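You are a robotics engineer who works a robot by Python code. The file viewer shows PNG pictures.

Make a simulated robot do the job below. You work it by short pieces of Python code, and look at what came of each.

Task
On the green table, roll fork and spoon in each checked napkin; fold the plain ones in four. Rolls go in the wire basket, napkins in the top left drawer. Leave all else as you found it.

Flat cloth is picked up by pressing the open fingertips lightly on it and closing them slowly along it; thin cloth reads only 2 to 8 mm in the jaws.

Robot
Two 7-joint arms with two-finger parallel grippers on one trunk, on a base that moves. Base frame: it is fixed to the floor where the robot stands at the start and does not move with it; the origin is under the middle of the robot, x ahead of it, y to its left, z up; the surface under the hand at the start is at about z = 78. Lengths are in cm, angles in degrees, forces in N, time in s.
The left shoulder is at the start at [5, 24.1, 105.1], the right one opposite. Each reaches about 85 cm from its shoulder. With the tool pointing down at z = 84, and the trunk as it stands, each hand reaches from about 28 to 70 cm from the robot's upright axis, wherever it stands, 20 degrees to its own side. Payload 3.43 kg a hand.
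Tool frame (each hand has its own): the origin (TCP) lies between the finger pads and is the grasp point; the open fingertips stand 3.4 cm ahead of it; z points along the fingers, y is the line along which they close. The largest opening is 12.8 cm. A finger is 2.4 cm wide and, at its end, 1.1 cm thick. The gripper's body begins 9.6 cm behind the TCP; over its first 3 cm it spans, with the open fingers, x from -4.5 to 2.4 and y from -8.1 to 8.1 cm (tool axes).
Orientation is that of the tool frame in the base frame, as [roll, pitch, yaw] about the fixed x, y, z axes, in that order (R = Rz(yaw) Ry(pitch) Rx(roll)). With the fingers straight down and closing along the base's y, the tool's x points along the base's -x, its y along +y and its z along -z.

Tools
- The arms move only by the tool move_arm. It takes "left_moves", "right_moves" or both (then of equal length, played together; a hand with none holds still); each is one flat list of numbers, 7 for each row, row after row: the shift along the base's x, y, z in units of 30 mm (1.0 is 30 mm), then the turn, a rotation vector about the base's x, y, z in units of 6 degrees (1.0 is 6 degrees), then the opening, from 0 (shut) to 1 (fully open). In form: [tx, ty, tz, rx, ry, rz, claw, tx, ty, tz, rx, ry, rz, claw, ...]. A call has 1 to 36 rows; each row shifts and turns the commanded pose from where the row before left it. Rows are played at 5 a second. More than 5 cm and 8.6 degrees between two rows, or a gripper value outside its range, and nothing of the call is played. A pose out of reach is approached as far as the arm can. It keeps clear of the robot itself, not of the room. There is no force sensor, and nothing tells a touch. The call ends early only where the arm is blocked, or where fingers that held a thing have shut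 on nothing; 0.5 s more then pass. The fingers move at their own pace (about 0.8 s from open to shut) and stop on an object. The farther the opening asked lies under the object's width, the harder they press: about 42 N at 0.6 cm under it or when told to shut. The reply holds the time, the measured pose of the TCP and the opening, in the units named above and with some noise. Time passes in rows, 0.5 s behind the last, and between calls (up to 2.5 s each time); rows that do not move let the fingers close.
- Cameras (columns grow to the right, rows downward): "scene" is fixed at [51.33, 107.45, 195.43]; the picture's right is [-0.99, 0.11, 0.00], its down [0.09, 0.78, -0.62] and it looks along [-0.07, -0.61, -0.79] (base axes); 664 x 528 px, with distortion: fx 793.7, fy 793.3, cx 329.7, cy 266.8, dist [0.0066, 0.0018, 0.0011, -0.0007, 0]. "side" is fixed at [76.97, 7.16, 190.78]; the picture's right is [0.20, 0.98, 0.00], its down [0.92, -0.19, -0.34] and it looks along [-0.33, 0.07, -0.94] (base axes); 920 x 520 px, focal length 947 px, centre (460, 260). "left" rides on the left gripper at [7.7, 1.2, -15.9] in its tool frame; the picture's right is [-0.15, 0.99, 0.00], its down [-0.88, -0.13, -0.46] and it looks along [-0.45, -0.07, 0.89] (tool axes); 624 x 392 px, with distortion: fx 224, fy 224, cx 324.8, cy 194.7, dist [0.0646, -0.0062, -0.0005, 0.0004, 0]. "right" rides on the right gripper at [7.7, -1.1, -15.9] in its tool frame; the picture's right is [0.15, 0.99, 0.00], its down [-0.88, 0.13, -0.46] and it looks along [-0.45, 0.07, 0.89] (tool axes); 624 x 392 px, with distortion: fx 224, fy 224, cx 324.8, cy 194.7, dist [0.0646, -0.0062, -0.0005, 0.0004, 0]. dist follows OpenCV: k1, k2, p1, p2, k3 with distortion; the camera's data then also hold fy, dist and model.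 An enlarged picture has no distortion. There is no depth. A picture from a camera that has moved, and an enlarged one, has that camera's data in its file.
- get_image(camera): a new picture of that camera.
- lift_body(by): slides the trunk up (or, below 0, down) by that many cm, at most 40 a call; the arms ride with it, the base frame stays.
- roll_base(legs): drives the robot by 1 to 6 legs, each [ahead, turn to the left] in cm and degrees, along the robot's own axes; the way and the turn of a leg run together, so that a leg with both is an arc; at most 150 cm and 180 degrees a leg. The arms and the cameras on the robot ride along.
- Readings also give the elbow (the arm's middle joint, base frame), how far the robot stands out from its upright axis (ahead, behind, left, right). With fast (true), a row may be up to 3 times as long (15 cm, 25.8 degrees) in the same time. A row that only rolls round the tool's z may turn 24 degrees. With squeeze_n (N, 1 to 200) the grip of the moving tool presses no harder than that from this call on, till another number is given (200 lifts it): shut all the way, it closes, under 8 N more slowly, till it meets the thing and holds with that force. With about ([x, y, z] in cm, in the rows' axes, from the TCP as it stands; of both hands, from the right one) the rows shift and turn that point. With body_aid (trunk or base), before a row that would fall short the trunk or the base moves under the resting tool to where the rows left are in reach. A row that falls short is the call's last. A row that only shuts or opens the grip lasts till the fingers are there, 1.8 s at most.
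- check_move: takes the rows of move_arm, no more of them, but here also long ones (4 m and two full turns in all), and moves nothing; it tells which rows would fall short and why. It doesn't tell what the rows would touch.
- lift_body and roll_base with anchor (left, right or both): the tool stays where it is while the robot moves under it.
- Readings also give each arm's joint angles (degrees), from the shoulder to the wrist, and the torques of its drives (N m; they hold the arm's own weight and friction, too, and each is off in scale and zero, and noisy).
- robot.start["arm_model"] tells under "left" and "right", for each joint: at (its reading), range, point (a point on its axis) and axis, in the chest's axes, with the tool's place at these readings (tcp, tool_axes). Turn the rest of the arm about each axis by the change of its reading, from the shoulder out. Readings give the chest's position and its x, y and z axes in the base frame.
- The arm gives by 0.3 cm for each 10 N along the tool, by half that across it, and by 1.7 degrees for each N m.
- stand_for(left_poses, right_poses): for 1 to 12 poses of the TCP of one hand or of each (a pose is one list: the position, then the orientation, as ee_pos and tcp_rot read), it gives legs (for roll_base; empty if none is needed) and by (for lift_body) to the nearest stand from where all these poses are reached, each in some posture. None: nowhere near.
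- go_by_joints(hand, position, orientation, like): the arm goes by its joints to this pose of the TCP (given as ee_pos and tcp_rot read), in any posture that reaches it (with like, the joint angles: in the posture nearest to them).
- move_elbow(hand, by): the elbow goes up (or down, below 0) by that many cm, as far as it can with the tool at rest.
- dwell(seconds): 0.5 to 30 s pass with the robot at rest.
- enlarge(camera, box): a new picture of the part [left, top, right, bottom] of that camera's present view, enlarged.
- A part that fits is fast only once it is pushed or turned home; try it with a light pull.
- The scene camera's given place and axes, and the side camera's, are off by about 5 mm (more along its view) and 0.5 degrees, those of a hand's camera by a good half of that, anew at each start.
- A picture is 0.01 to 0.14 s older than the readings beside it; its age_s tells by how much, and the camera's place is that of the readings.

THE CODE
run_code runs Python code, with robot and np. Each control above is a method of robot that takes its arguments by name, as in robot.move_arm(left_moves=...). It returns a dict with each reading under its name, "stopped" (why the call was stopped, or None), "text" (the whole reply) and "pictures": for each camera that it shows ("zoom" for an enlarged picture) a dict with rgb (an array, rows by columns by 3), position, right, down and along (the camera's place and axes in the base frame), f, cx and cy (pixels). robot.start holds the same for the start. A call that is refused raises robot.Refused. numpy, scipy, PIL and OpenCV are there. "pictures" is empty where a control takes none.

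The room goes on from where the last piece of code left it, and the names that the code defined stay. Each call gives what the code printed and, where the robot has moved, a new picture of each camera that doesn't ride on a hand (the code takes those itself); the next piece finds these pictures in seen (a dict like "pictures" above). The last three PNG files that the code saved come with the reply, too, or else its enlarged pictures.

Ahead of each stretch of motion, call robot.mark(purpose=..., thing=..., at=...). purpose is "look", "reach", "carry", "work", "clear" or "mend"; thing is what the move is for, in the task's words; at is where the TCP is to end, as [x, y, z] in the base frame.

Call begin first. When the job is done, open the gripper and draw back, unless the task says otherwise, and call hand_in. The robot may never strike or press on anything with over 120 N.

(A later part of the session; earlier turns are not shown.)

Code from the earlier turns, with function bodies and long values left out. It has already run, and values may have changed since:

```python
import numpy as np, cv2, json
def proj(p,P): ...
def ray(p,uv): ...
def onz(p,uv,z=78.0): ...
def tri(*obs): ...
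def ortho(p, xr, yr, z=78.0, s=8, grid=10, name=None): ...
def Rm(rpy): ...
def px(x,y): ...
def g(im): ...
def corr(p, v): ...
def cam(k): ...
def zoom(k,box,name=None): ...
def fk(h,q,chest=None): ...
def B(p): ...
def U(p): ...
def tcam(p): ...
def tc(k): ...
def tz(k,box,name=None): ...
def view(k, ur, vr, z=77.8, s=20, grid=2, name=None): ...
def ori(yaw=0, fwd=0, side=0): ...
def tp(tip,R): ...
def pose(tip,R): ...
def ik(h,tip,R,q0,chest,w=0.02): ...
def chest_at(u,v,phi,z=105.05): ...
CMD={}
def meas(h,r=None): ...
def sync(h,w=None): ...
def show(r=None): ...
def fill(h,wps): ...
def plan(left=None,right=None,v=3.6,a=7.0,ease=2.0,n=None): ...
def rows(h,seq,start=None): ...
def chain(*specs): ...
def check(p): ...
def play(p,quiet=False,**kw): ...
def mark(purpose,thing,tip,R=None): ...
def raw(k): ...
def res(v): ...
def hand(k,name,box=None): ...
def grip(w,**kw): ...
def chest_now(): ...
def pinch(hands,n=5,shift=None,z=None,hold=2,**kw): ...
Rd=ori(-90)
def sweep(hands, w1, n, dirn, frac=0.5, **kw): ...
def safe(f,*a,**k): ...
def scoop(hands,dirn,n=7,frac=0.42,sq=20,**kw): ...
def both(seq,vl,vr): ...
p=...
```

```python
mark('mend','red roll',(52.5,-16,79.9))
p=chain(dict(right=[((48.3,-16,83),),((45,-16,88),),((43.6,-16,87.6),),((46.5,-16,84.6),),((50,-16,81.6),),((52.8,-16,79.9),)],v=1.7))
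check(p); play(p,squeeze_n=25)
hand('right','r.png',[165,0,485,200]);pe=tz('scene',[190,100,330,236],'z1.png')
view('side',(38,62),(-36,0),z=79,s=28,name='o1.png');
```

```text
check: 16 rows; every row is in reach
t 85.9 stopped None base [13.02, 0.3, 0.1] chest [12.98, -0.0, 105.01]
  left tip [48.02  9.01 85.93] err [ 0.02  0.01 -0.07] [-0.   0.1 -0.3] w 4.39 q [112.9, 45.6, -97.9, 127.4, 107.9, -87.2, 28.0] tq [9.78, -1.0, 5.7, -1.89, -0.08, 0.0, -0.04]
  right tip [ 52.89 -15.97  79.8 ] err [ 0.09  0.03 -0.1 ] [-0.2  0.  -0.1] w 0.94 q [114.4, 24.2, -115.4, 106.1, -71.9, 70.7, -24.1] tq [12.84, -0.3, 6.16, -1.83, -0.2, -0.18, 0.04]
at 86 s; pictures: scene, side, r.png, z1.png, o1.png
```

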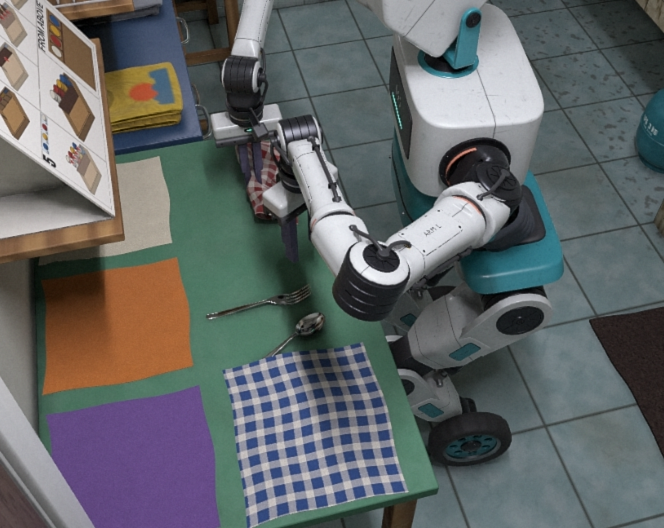

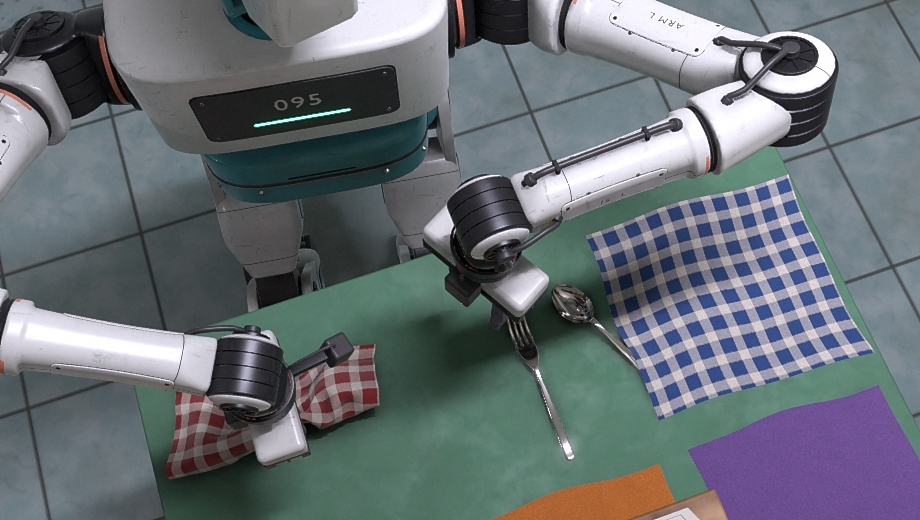

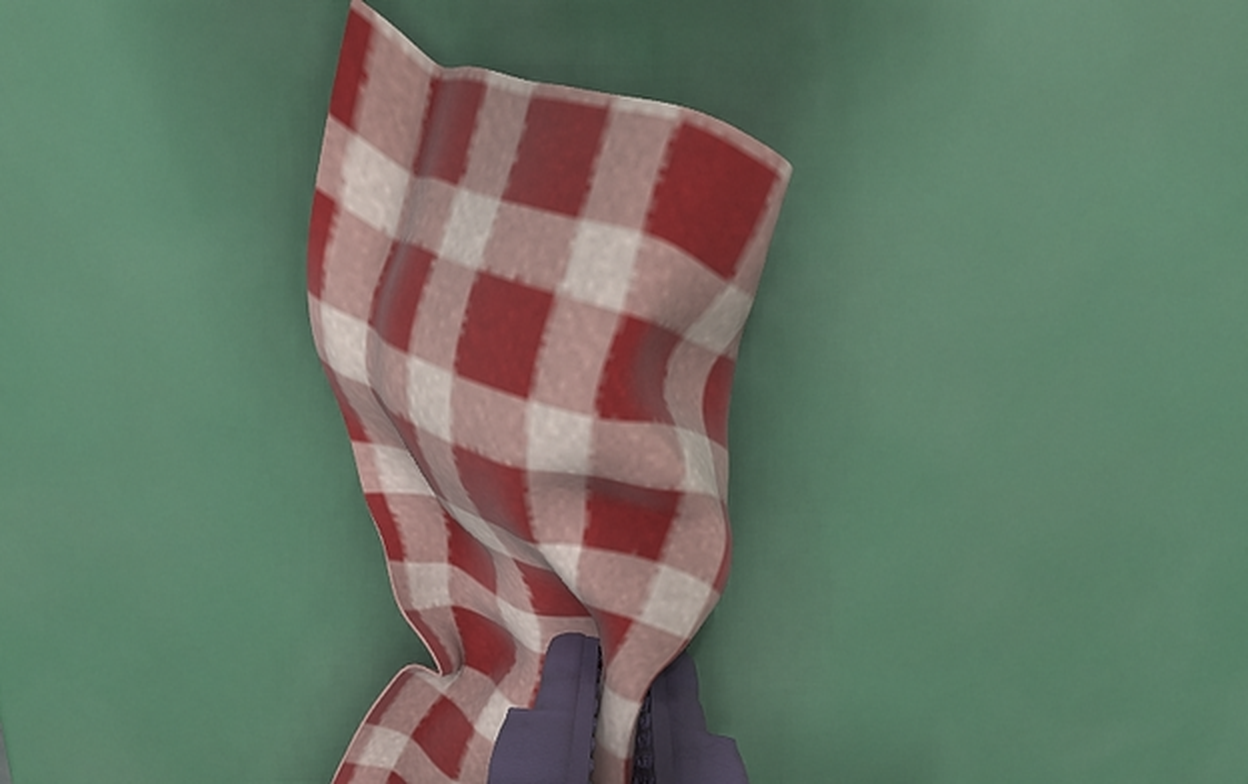

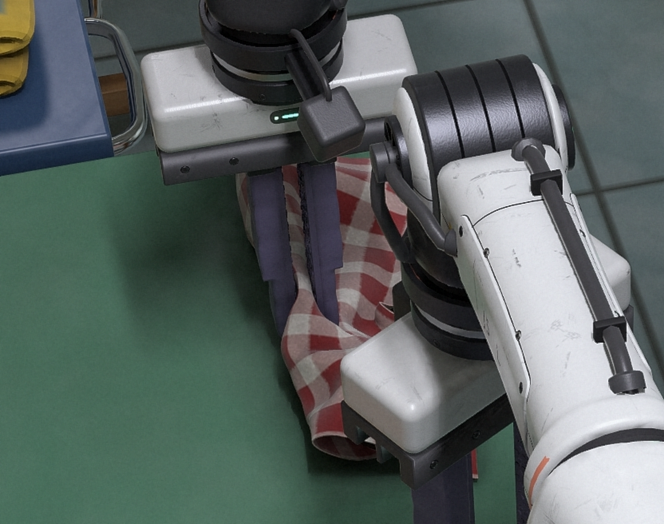

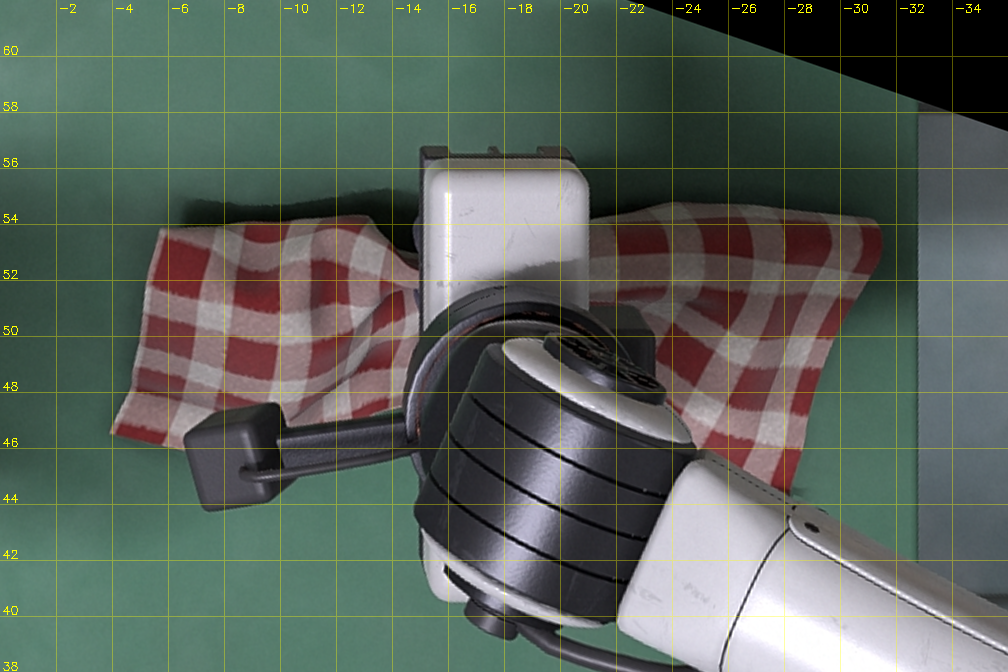

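```python
mark('mend','red roll',(46,-26.5,78))
play(chain(dict(right=[((52.8,-16,79.5),None,1.5),((52.8,-16,79.6),None,4.4)],n=4)),quiet=True)
p=chain(dict(right=[((52.6,-16.3,84),),((49,-23,85.5),),((46,-27,84),)],left=[((48,8.5,86),),((47.5,2,86),ori(-76)),((47.5,-5,84.5),Rd)],v=3))
play(p)
hand('left','l.png',[225,90,425,215]);hand('right','r.png',[165,0,485,200]);
view('side',(38,62),(-36,0),z=79,s=28,name='o1.png');
```

```text
t 89.2 stopped None base [13.02, 0.3, 0.1] chest [13.0, -0.0, 105.02]
  left tip [47.57 -4.97 84.43] err [ 0.07  0.03 -0.07] [-0.1 -0.1  0. ] w 4.39 q [107.5, 17.8, -95.3, 111.2, 105.5, -84.2, 9.9] tq [12.11, 0.13, 6.78, -1.52, -0.14, 0.07, 0.02]
  right tip [ 46.14 -26.97  83.87] err [ 0.14  0.03 -0.13] [-0.1 -0.2 -0.1] w 4.43 q [124.4, 49.9, -117.4, 124.1, -72.2, 78.4, -30.8] tq [9.69, -2.97, 5.81, -1.73, 0.08, 0.03, 0.02]
at 89 s; pictures: scene, side, l.png, r.png, o1.png
```

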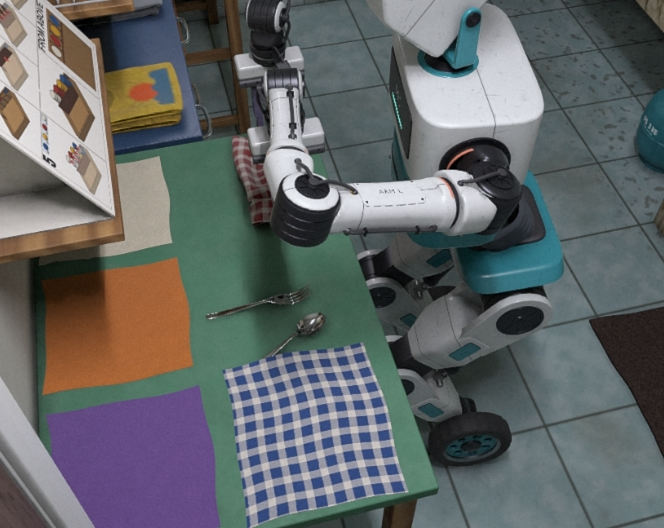

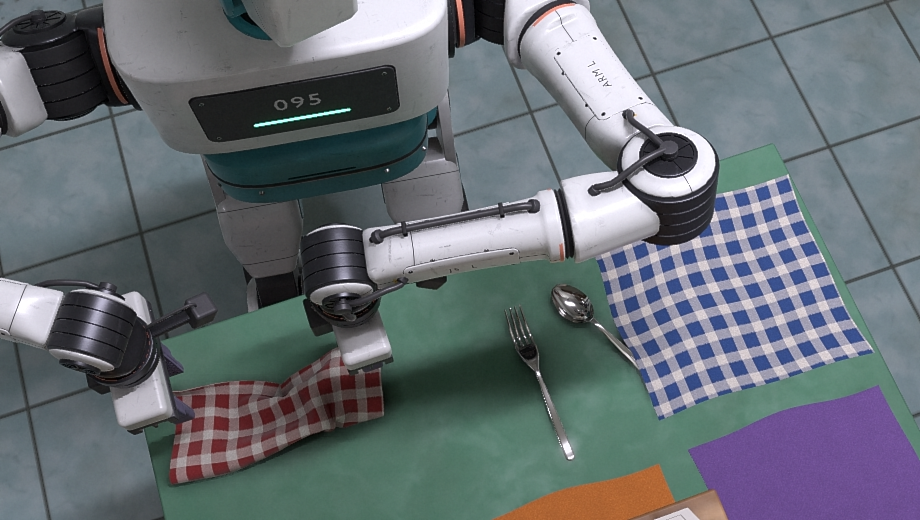

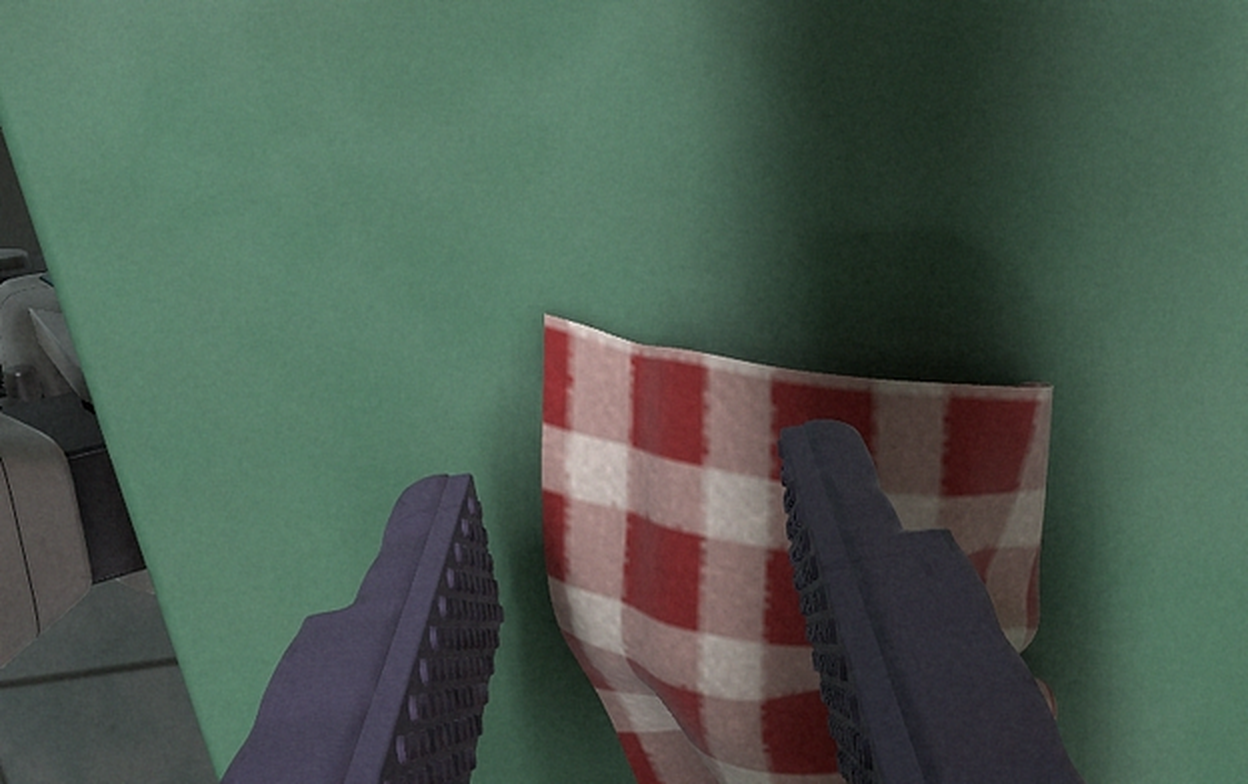

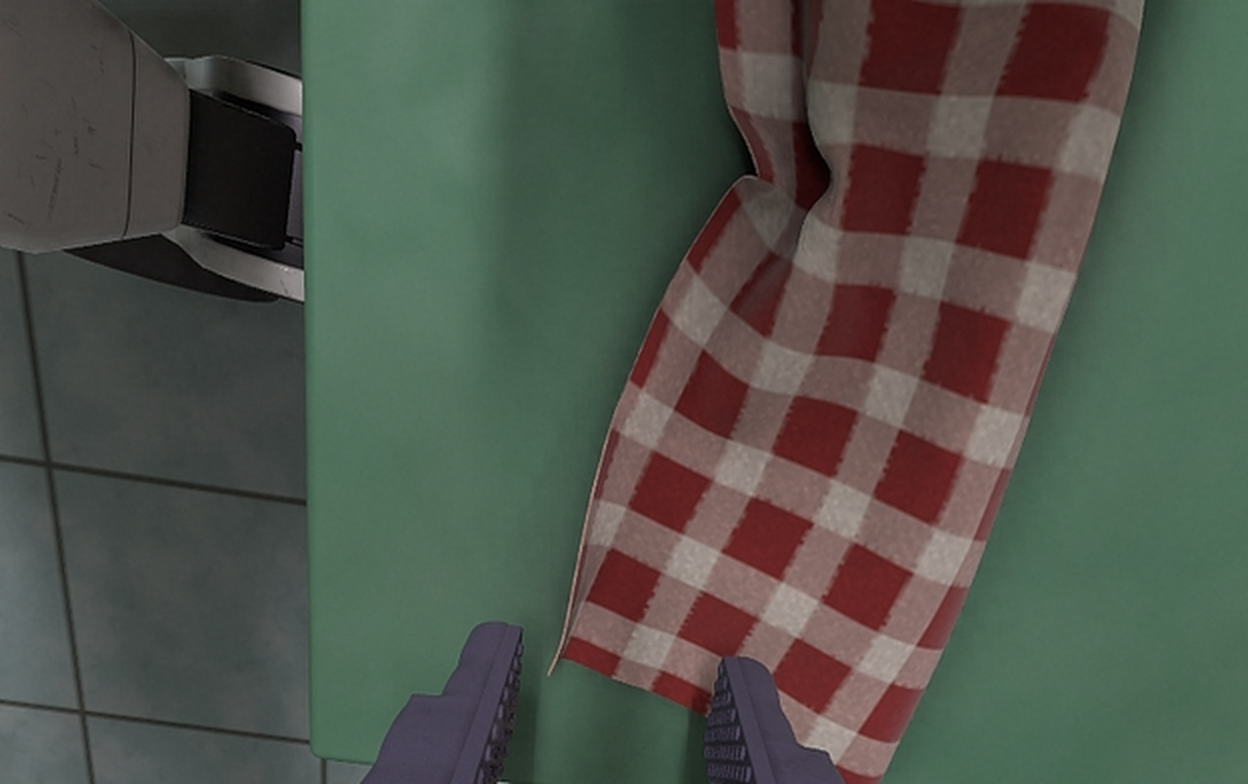

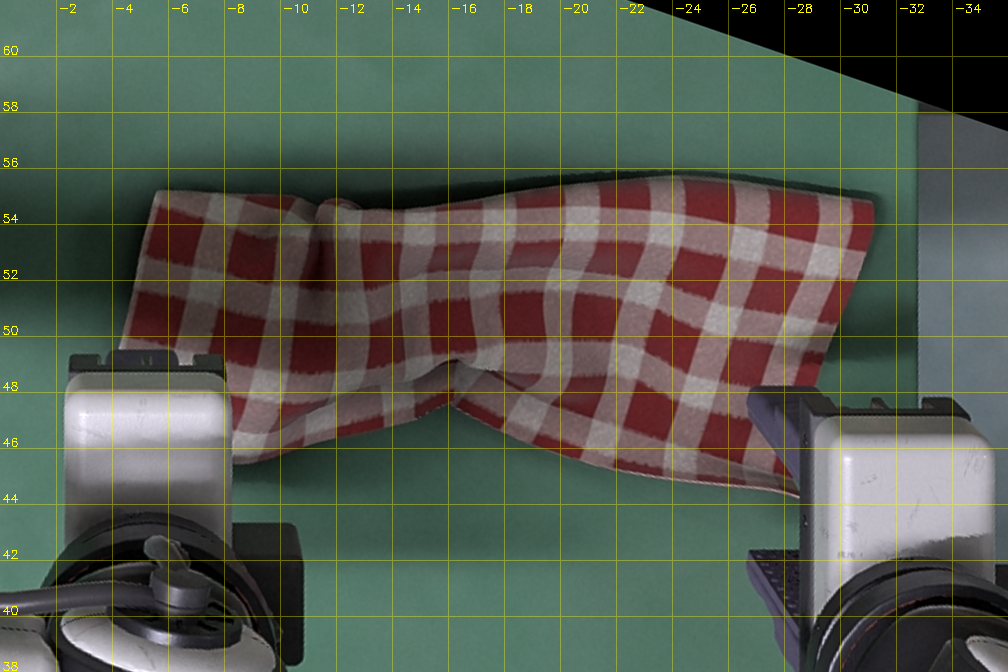

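```python
pl=hand('left','l.png',[285,120,405,195]); pr=hand('right','r.png',[265,105,385,180]); SDt=tc('side')
pl0=tz('left',[225,90,425,215]); pr0=tz('right',[165,0,485,200])
print('left corner',tri((pl0,(273,157.5)),(SDt,proj(SDt,[46.5,-4.0,79.0]))))
print('right corner',tri((pr0,(275,337)),(SDt,proj(SDt,[44.2,-28.6,79.0]))))
for z in (78.1,79,80): print(z,onz(pl0,(273,157.5),z).round(1),onz(pl0,(274,290),z).round(1),onz(pr0,(275,337),z).round(1),onz(pr0,(283,329),z).round(1),onz(pr0,(300,235),z).round(1))
tz('scene',[215,170,305,242],'z1.png');
```

```text
left corner (array([45.85, -3.89, 76.02]), [0.2, 0.2])
right corner (array([ 44.71, -28.23,  80.76]), [0.02, 0.02])
78.1 [46.2 -3.3 78.1] [45.3 -8.5 78.1] [ 44.6 -29.4  78.1] [ 45.  -28.8  78.1] [ 45.3 -23.3  78.1]
79 [46.3 -3.1 79. ] [45.4 -8.1 79. ] [ 44.7 -29.   79. ] [ 45.1 -28.4  79. ] [ 45.3 -23.1  79. ]
80 [46.4 -2.8 80. ] [45.6 -7.7 80. ] [ 44.7 -28.6  80. ] [ 45.1 -28.   80. ] [ 45.3 -23.   80. ]
at 89 s; pictures: l.png, r.png, z1.png
```

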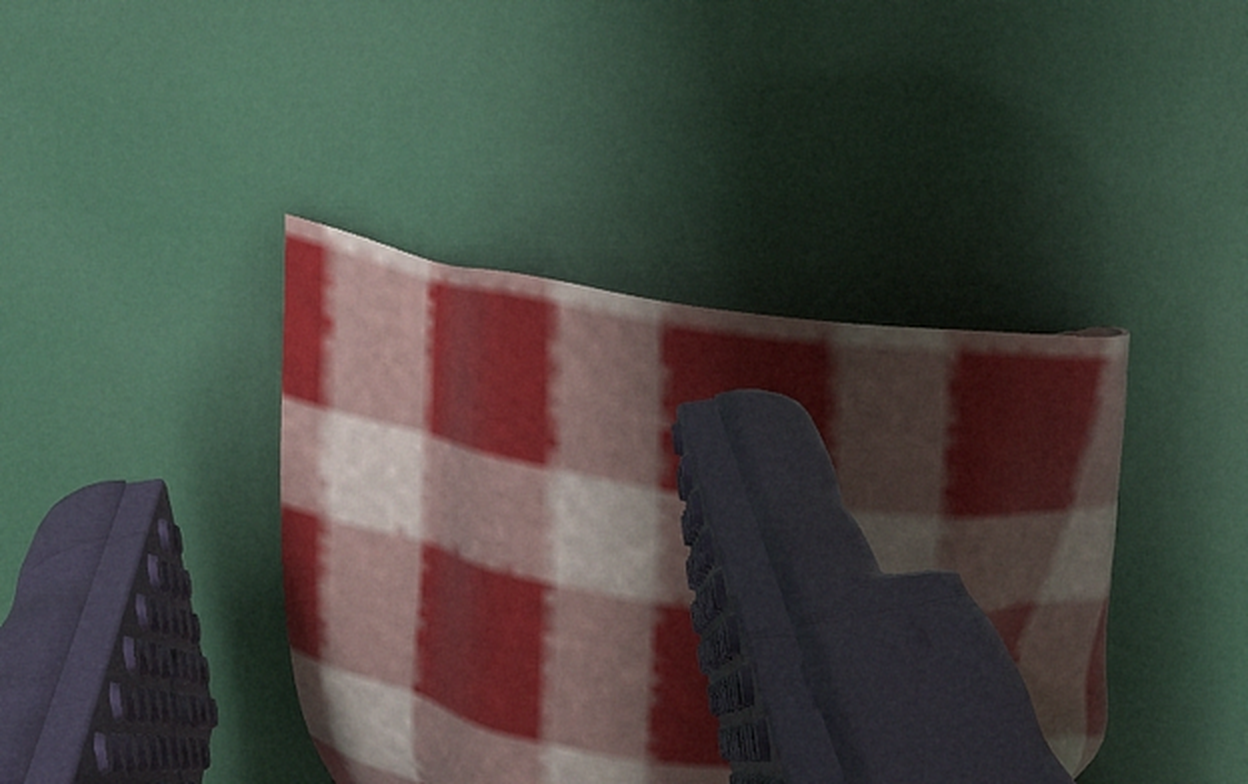

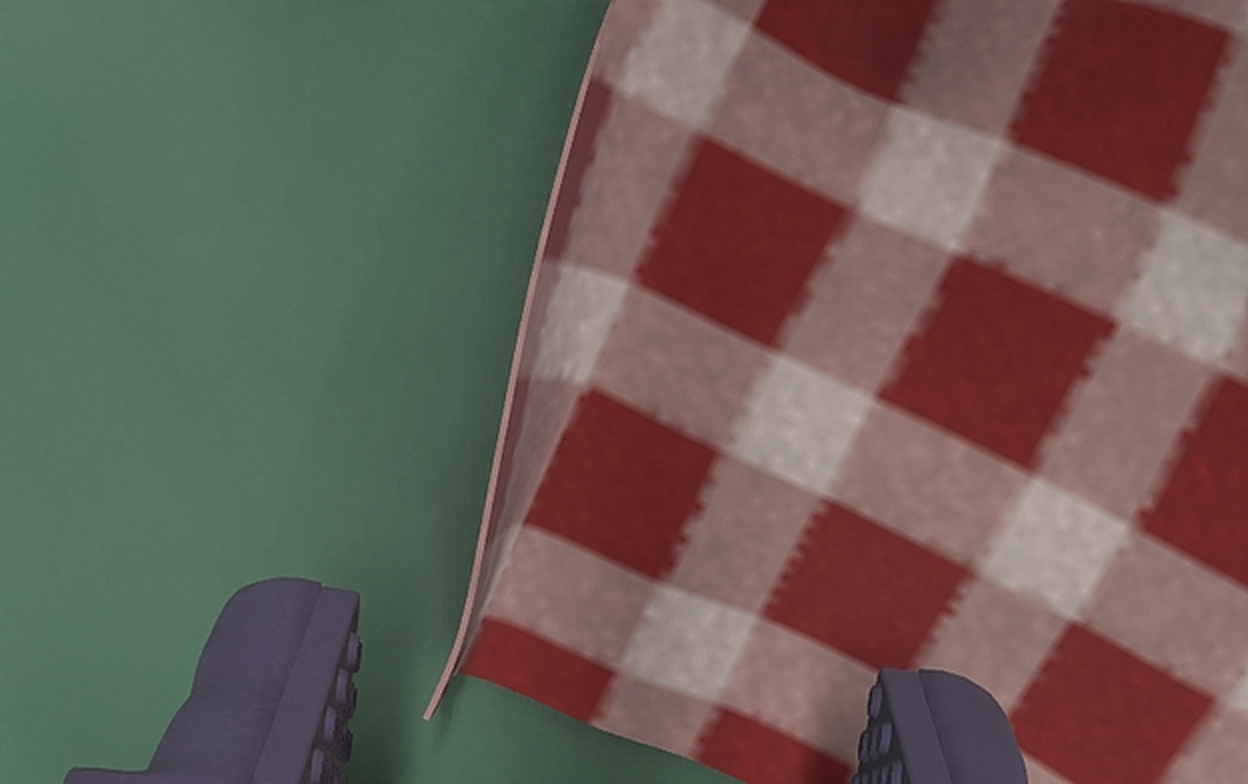

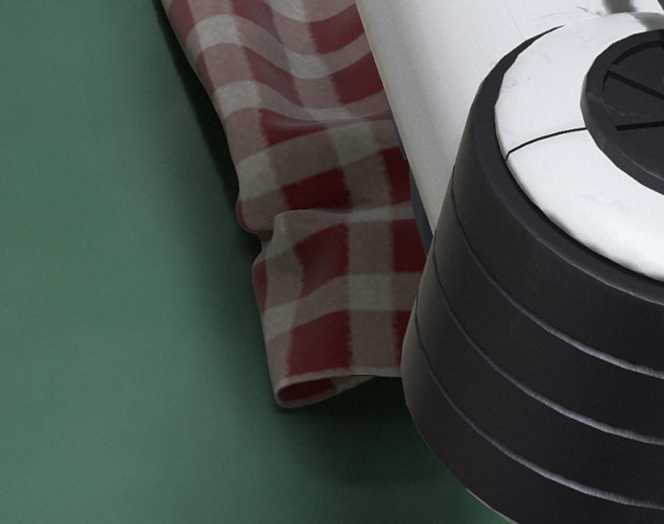

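```python
mark('mend','red checked napkin',(47.3,-5,78))
play(chain(dict(left=[((47.3,-5,80.5),None,4.0),((47.2,-5,77.95),)],right=[((45.4,-27.1,81),None,3.0),((45.2,-27.1,78.3),None,2.6)],v=1.6)))
hand('left','l.png',[245,110,405,210]);hand('right','r.png',[245,110,405,210]);
```

```text
t 91.0 stopped None base [13.02, 0.3, 0.1] chest [12.97, 0.01, 105.01]
  left tip [47.29 -4.98 78.09] err [0.09 0.02 0.14] [-0.2 -0.3  0. ] w 4.07 q [101.2, 17.0, -100.7, 113.2, 96.7, -78.9, 12.6] tq [10.73, -0.31, 5.08, -0.64, -0.19, 0.24, 0.03]
  right tip [ 45.28 -27.05  78.16] err [ 0.08  0.05 -0.14] [-0.1 -0.1 -0.1] w 2.63 q [118.7, 49.9, -122.4, 127.0, -81.0, 71.7, -27.4] tq [9.87, -2.51, 5.74, -1.02, 0.01, -0.04, 0.0]
at 91 s; pictures: scene, side, l.png, r.png
```

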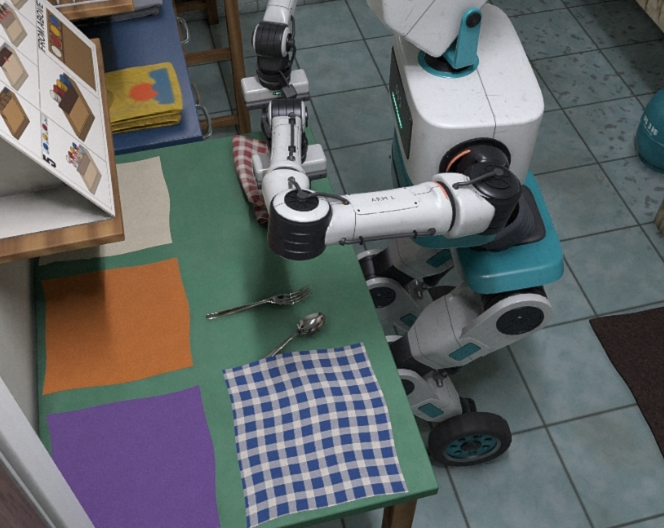

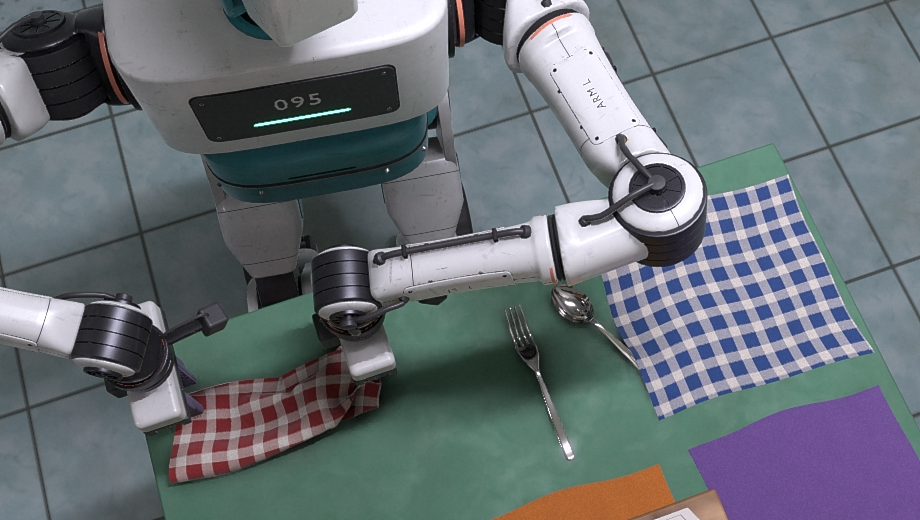

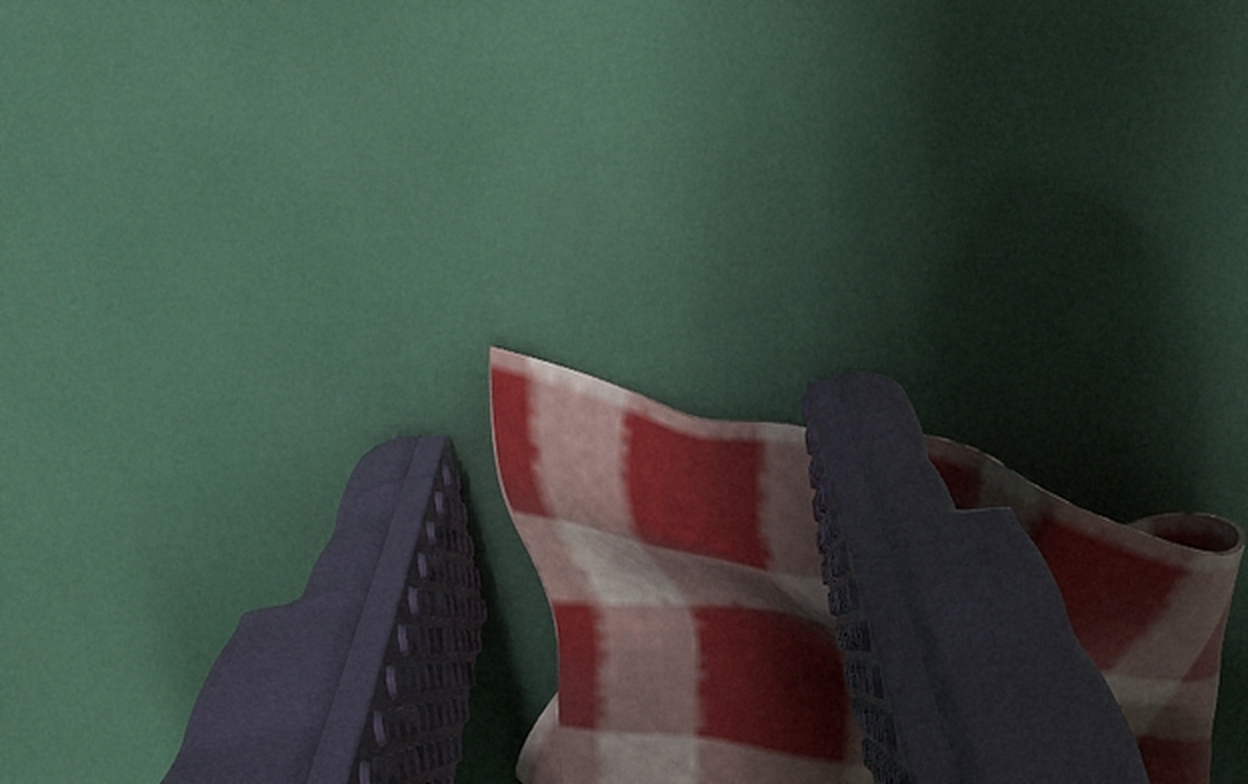

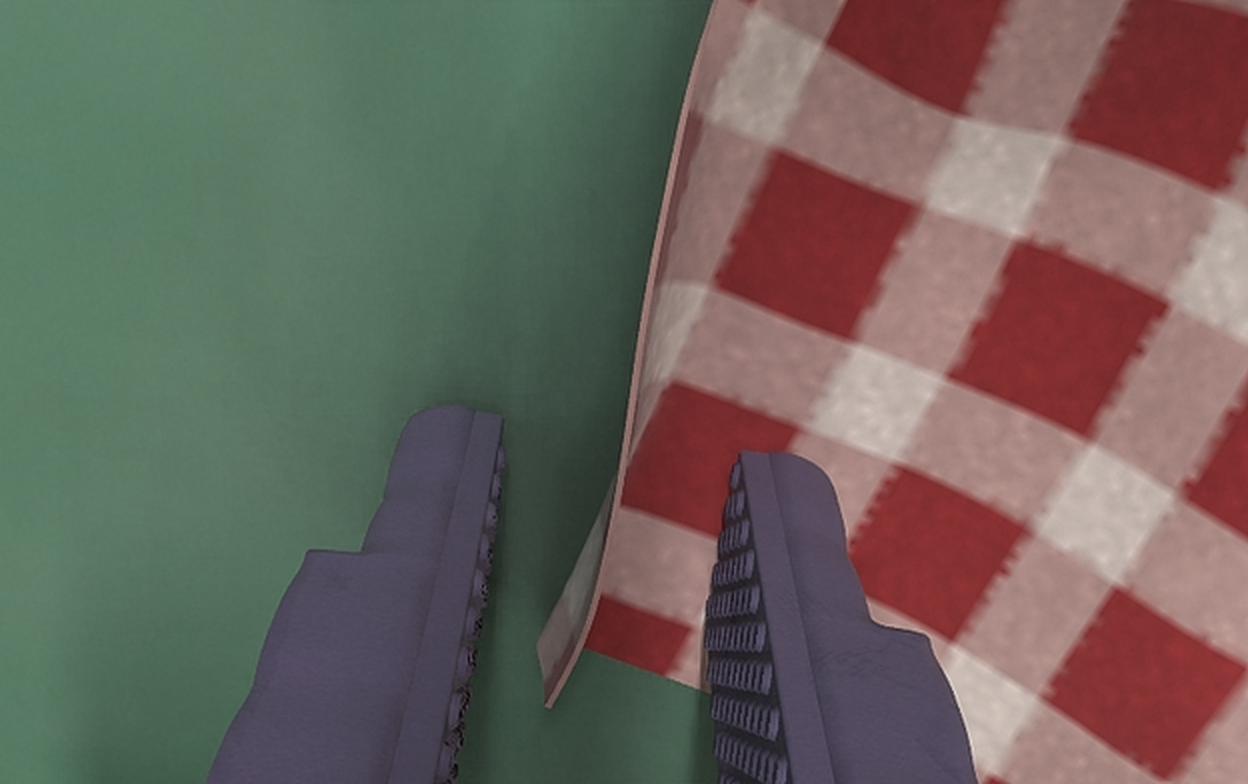

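```python
def scoop(hands,dirn,n=7,frac=0.42,sq=20,hold=4,**kw):
    p={}
    for h in hands:
        t,R,w=CMD[h]; d=np.asarray(dirn[h] if isinstance(dirn,dict) else dirn,float)
        W=list(np.linspace(w,1.3,n))[1:]
        for i in range(len(W)):      # no steps under 0.3 cm
            prev=w if i==0 else W[i-1]
            if prev-W[i]<0.31 and i<len(W)-1: W[i]=prev
        W+=[0]*hold; Wl=[w]+W[:-1]
        p[h]=[[t+d*(w-(0.5*a+0.5*b))*frac+np.array([0,0,0.06 if a==0 else 0]),R,a] for a,b in zip(W,Wl)]
    return play(p,squeeze_n=sq,**kw)
r=scoop(['left','right'],{'left':(0.8,0,0),'right':(0,0,0)},n=5,sq=25)
hand('left','l.png',[245,110,405,210]);hand('right','r.png',[245,110,405,210]);
```

```text
t 93.3 stopped None base [13.02, 0.3, 0.1] chest [12.98, -0.0, 105.02]
  left tip [48.65 -5.03 78.1 ] err [ 0.1  -0.03  0.09] [-0.2 -0.2  0.1] w 0.22 q [101.5, 17.2, -101.4, 110.7, 97.4, -78.6, 9.8] tq [11.08, -0.39, 5.63, -0.72, -0.05, 0.15, -0.02]
  right tip [ 45.26 -27.05  78.22] err [ 0.06  0.05 -0.14] [-0.1 -0.2 -0.1] w 0.18 q [118.8, 50.0, -122.4, 127.2, -81.1, 71.8, -27.2] tq [10.13, -1.84, 5.77, -0.72, 0.0, -0.01, -0.02]
at 93 s; pictures: scene, side, l.png, r.png
```

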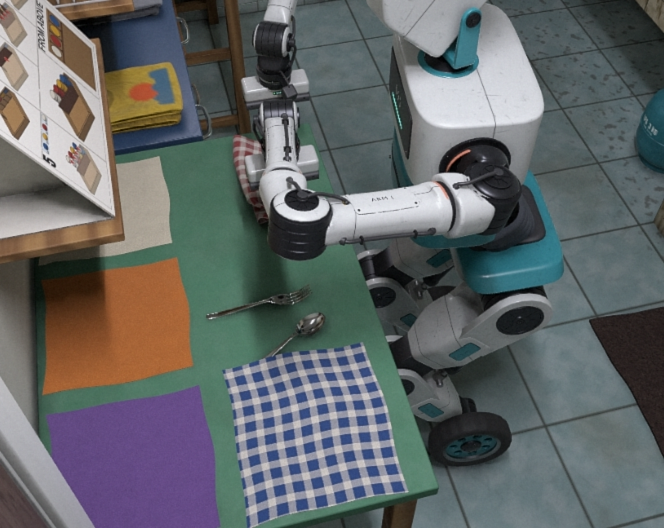

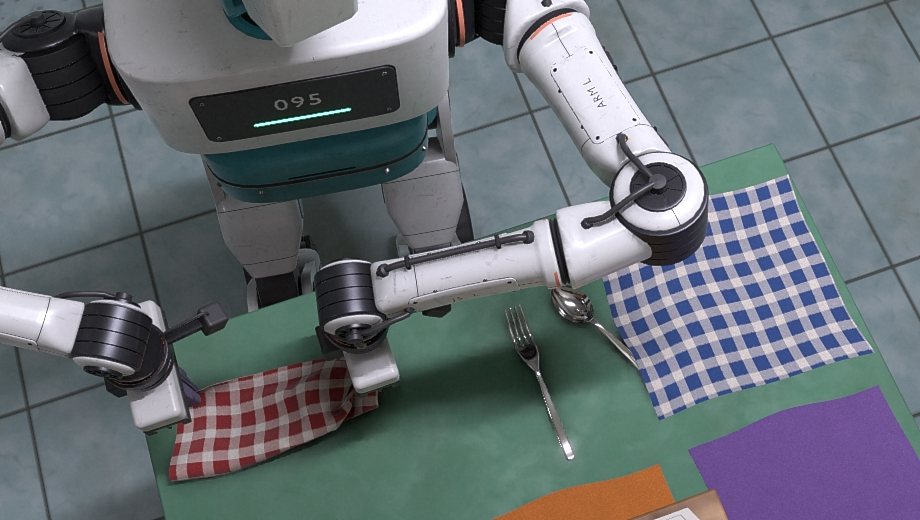

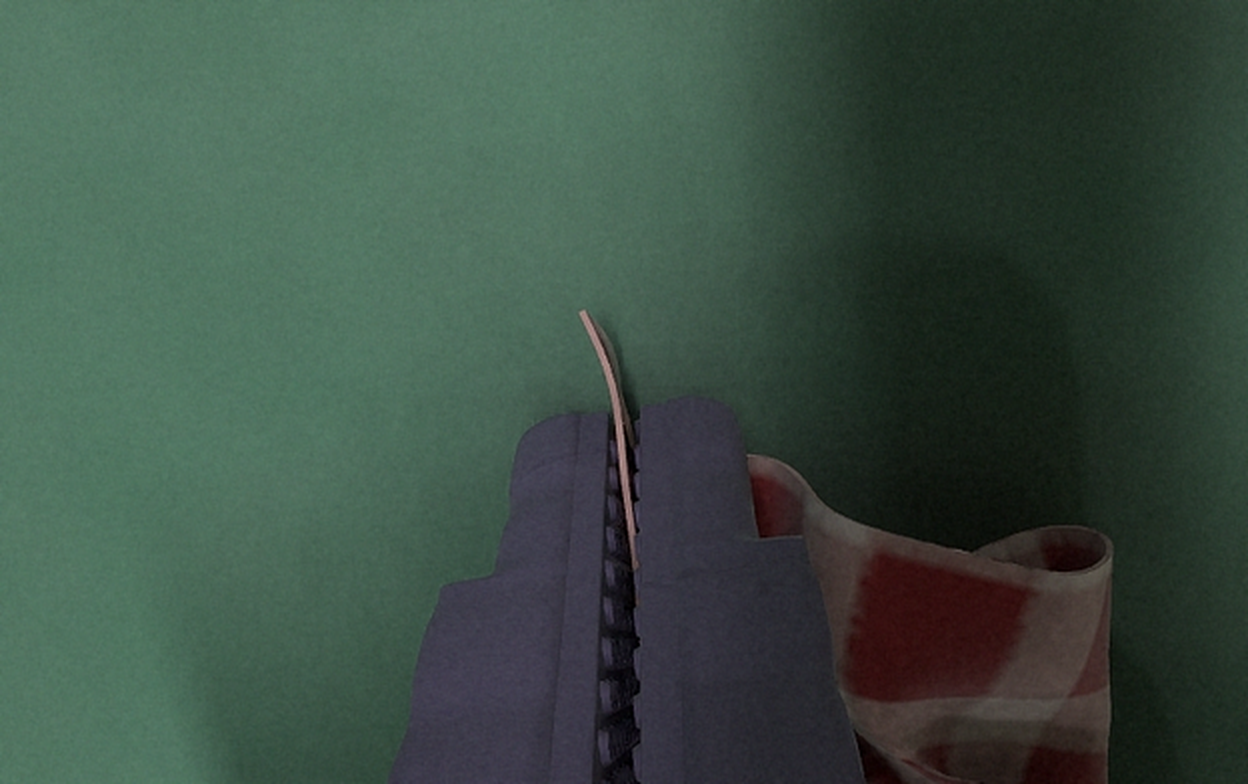

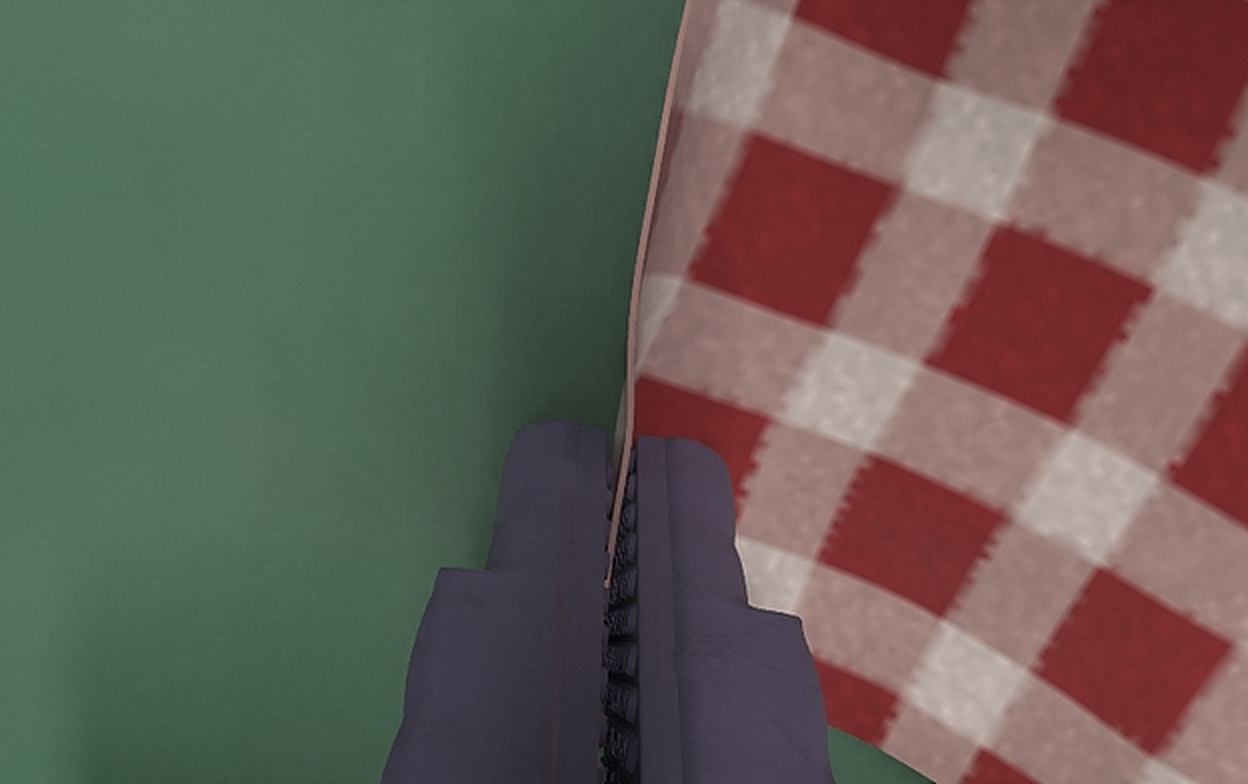

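```python
mark('mend','red checked napkin',(60,-4.5,85))
p=chain(dict(left=[((49.3,-4.7,83),),((53,-4.4,87),),((59.5,-4.4,85.5),)],right=[((47,-27.5,84),),((52.5,-28.1,88.6),),((60.3,-28.3,86.8),)],v=1.8))
check(p); play(p)
hand('left','l.png',[205,70,445,220]);hand('right','r.png',[165,0,485,200]);
view('side',(40,64),(-36,0),z=79,s=28,name='o1.png');
```

```text
check: 14 rows; every row is in reach
t 96.6 stopped None base [13.02, 0.3, 0.1] chest [12.99, -0.0, 105.01]
  left tip [59.56 -4.44 85.44] err [ 0.06 -0.04 -0.06] [-0.1 -0.1  0. ] w 0.22 q [105.2, 17.1, -96.8, 87.6, 104.6, -88.4, -12.5] tq [14.11, 2.25, 5.93, -1.54, -0.28, -0.61, -0.08]
  right tip [ 60.36 -28.22  86.69] err [ 0.06  0.08 -0.11] [-0.  -0.2 -0.1] w 0.18 q [117.7, 34.5, -115.1, 88.0, -67.1, 82.7, -50.9] tq [14.63, -0.11, 5.49, -1.99, -0.58, 0.31, 0.03]
at 97 s; pictures: scene, side, l.png, r.png, o1.png
```

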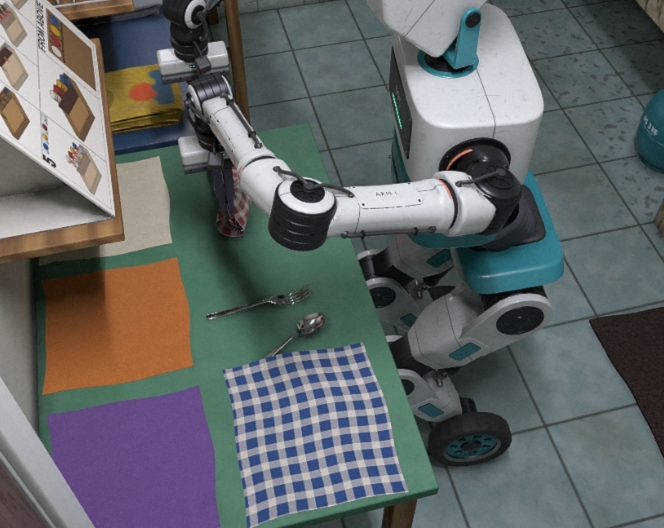

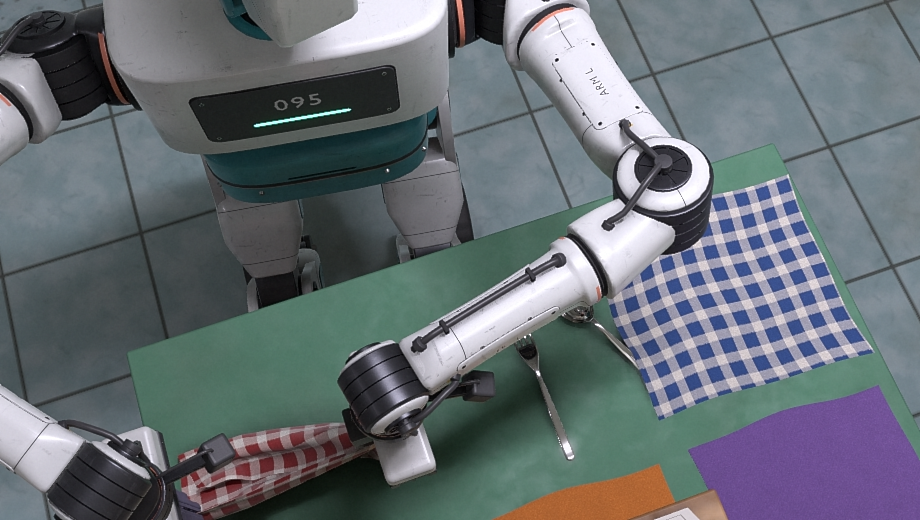

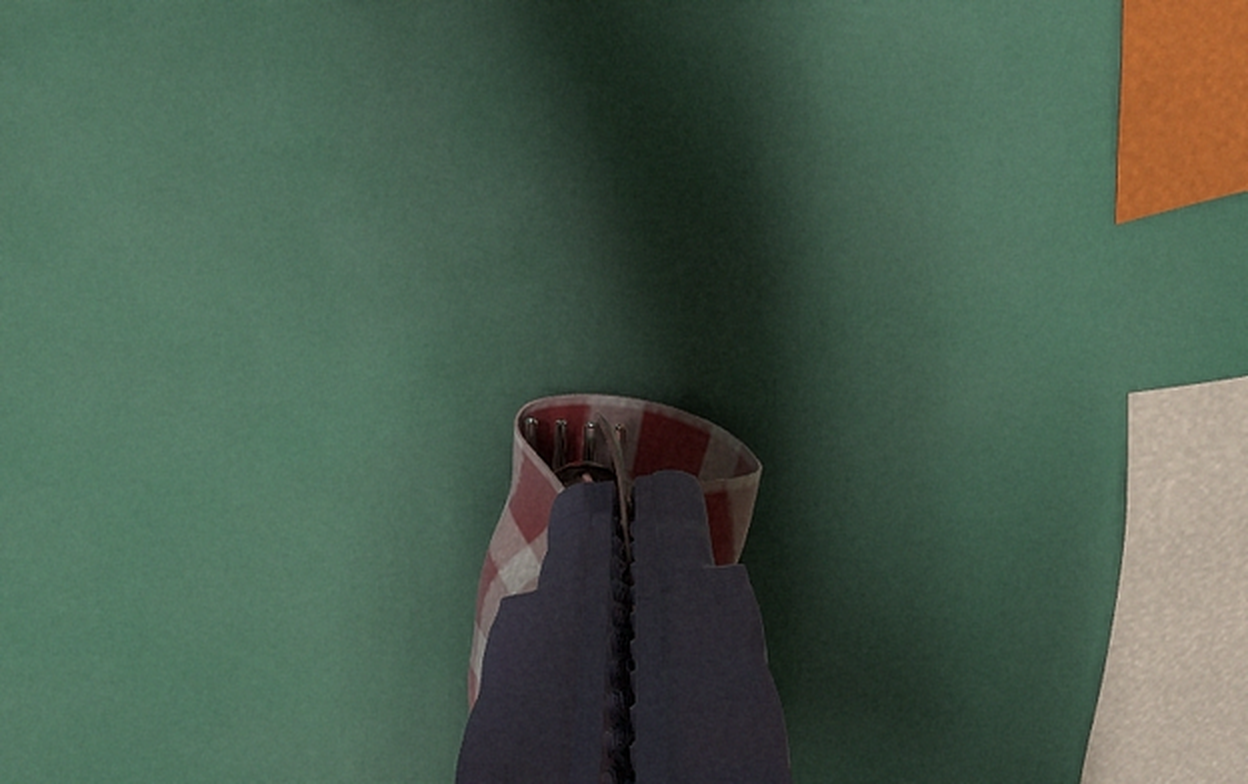

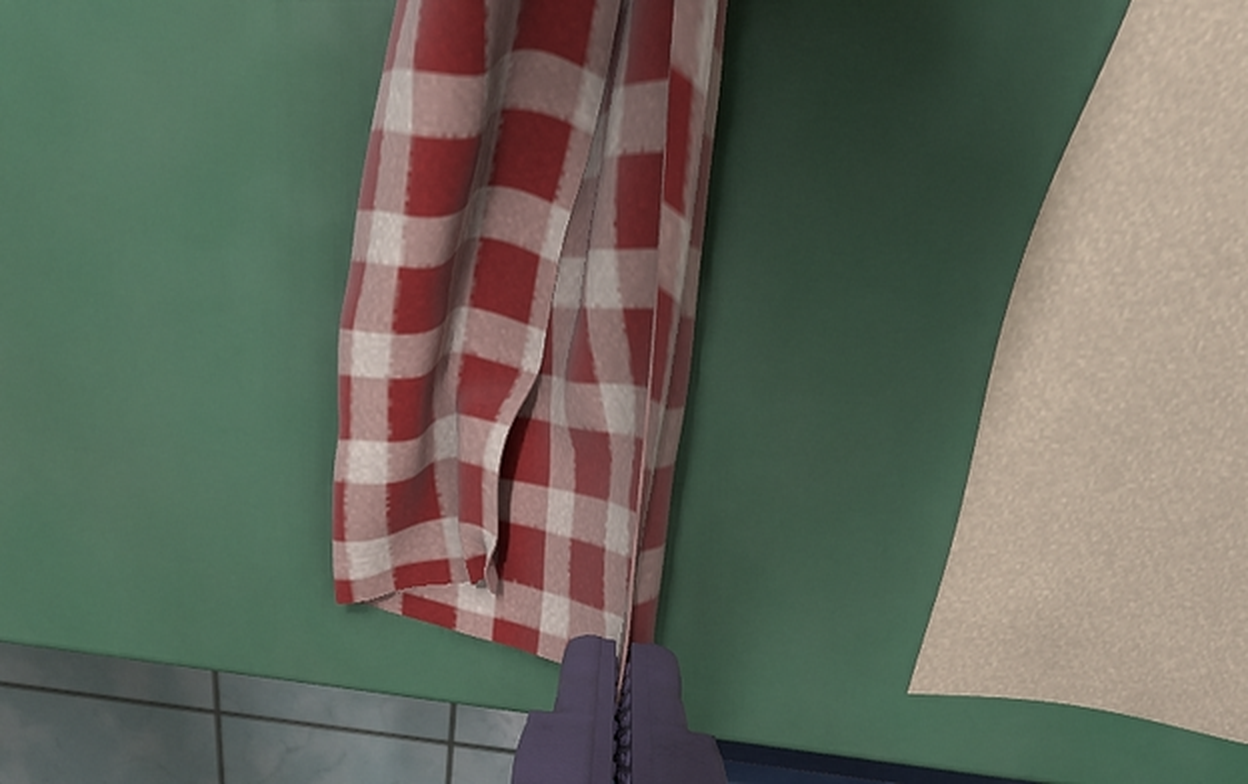

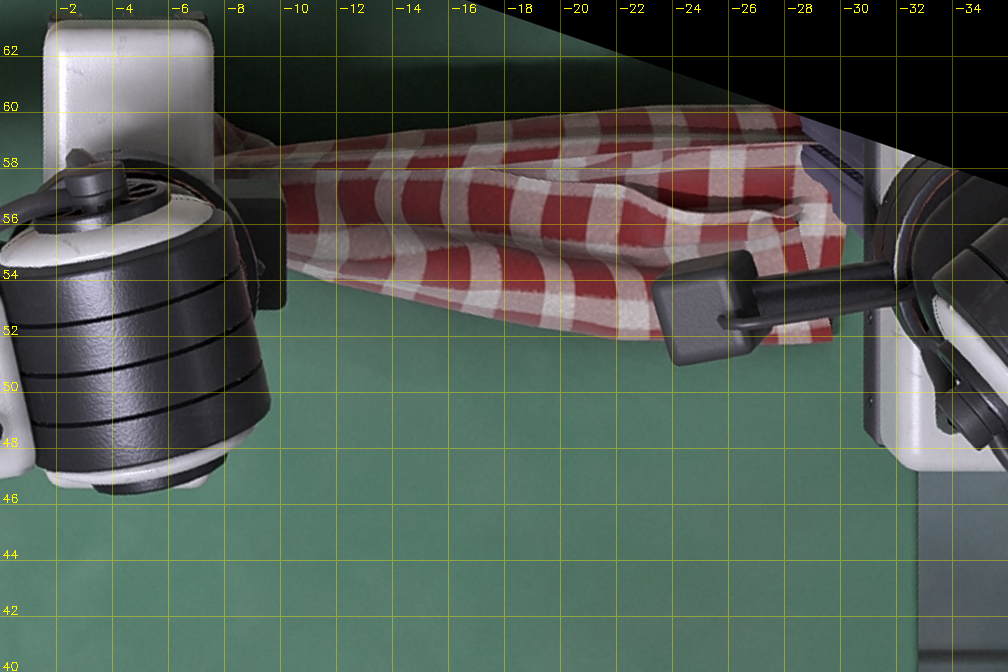

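```python
pe=tz('scene',[195,170,285,242],'z1.png')
pl=hand('left','l.png',[285,130,375,186])
hand('right','r.png',[230,0,420,119]);
```

```text
at 97 s; pictures: z1.png, l.png, r.png
```

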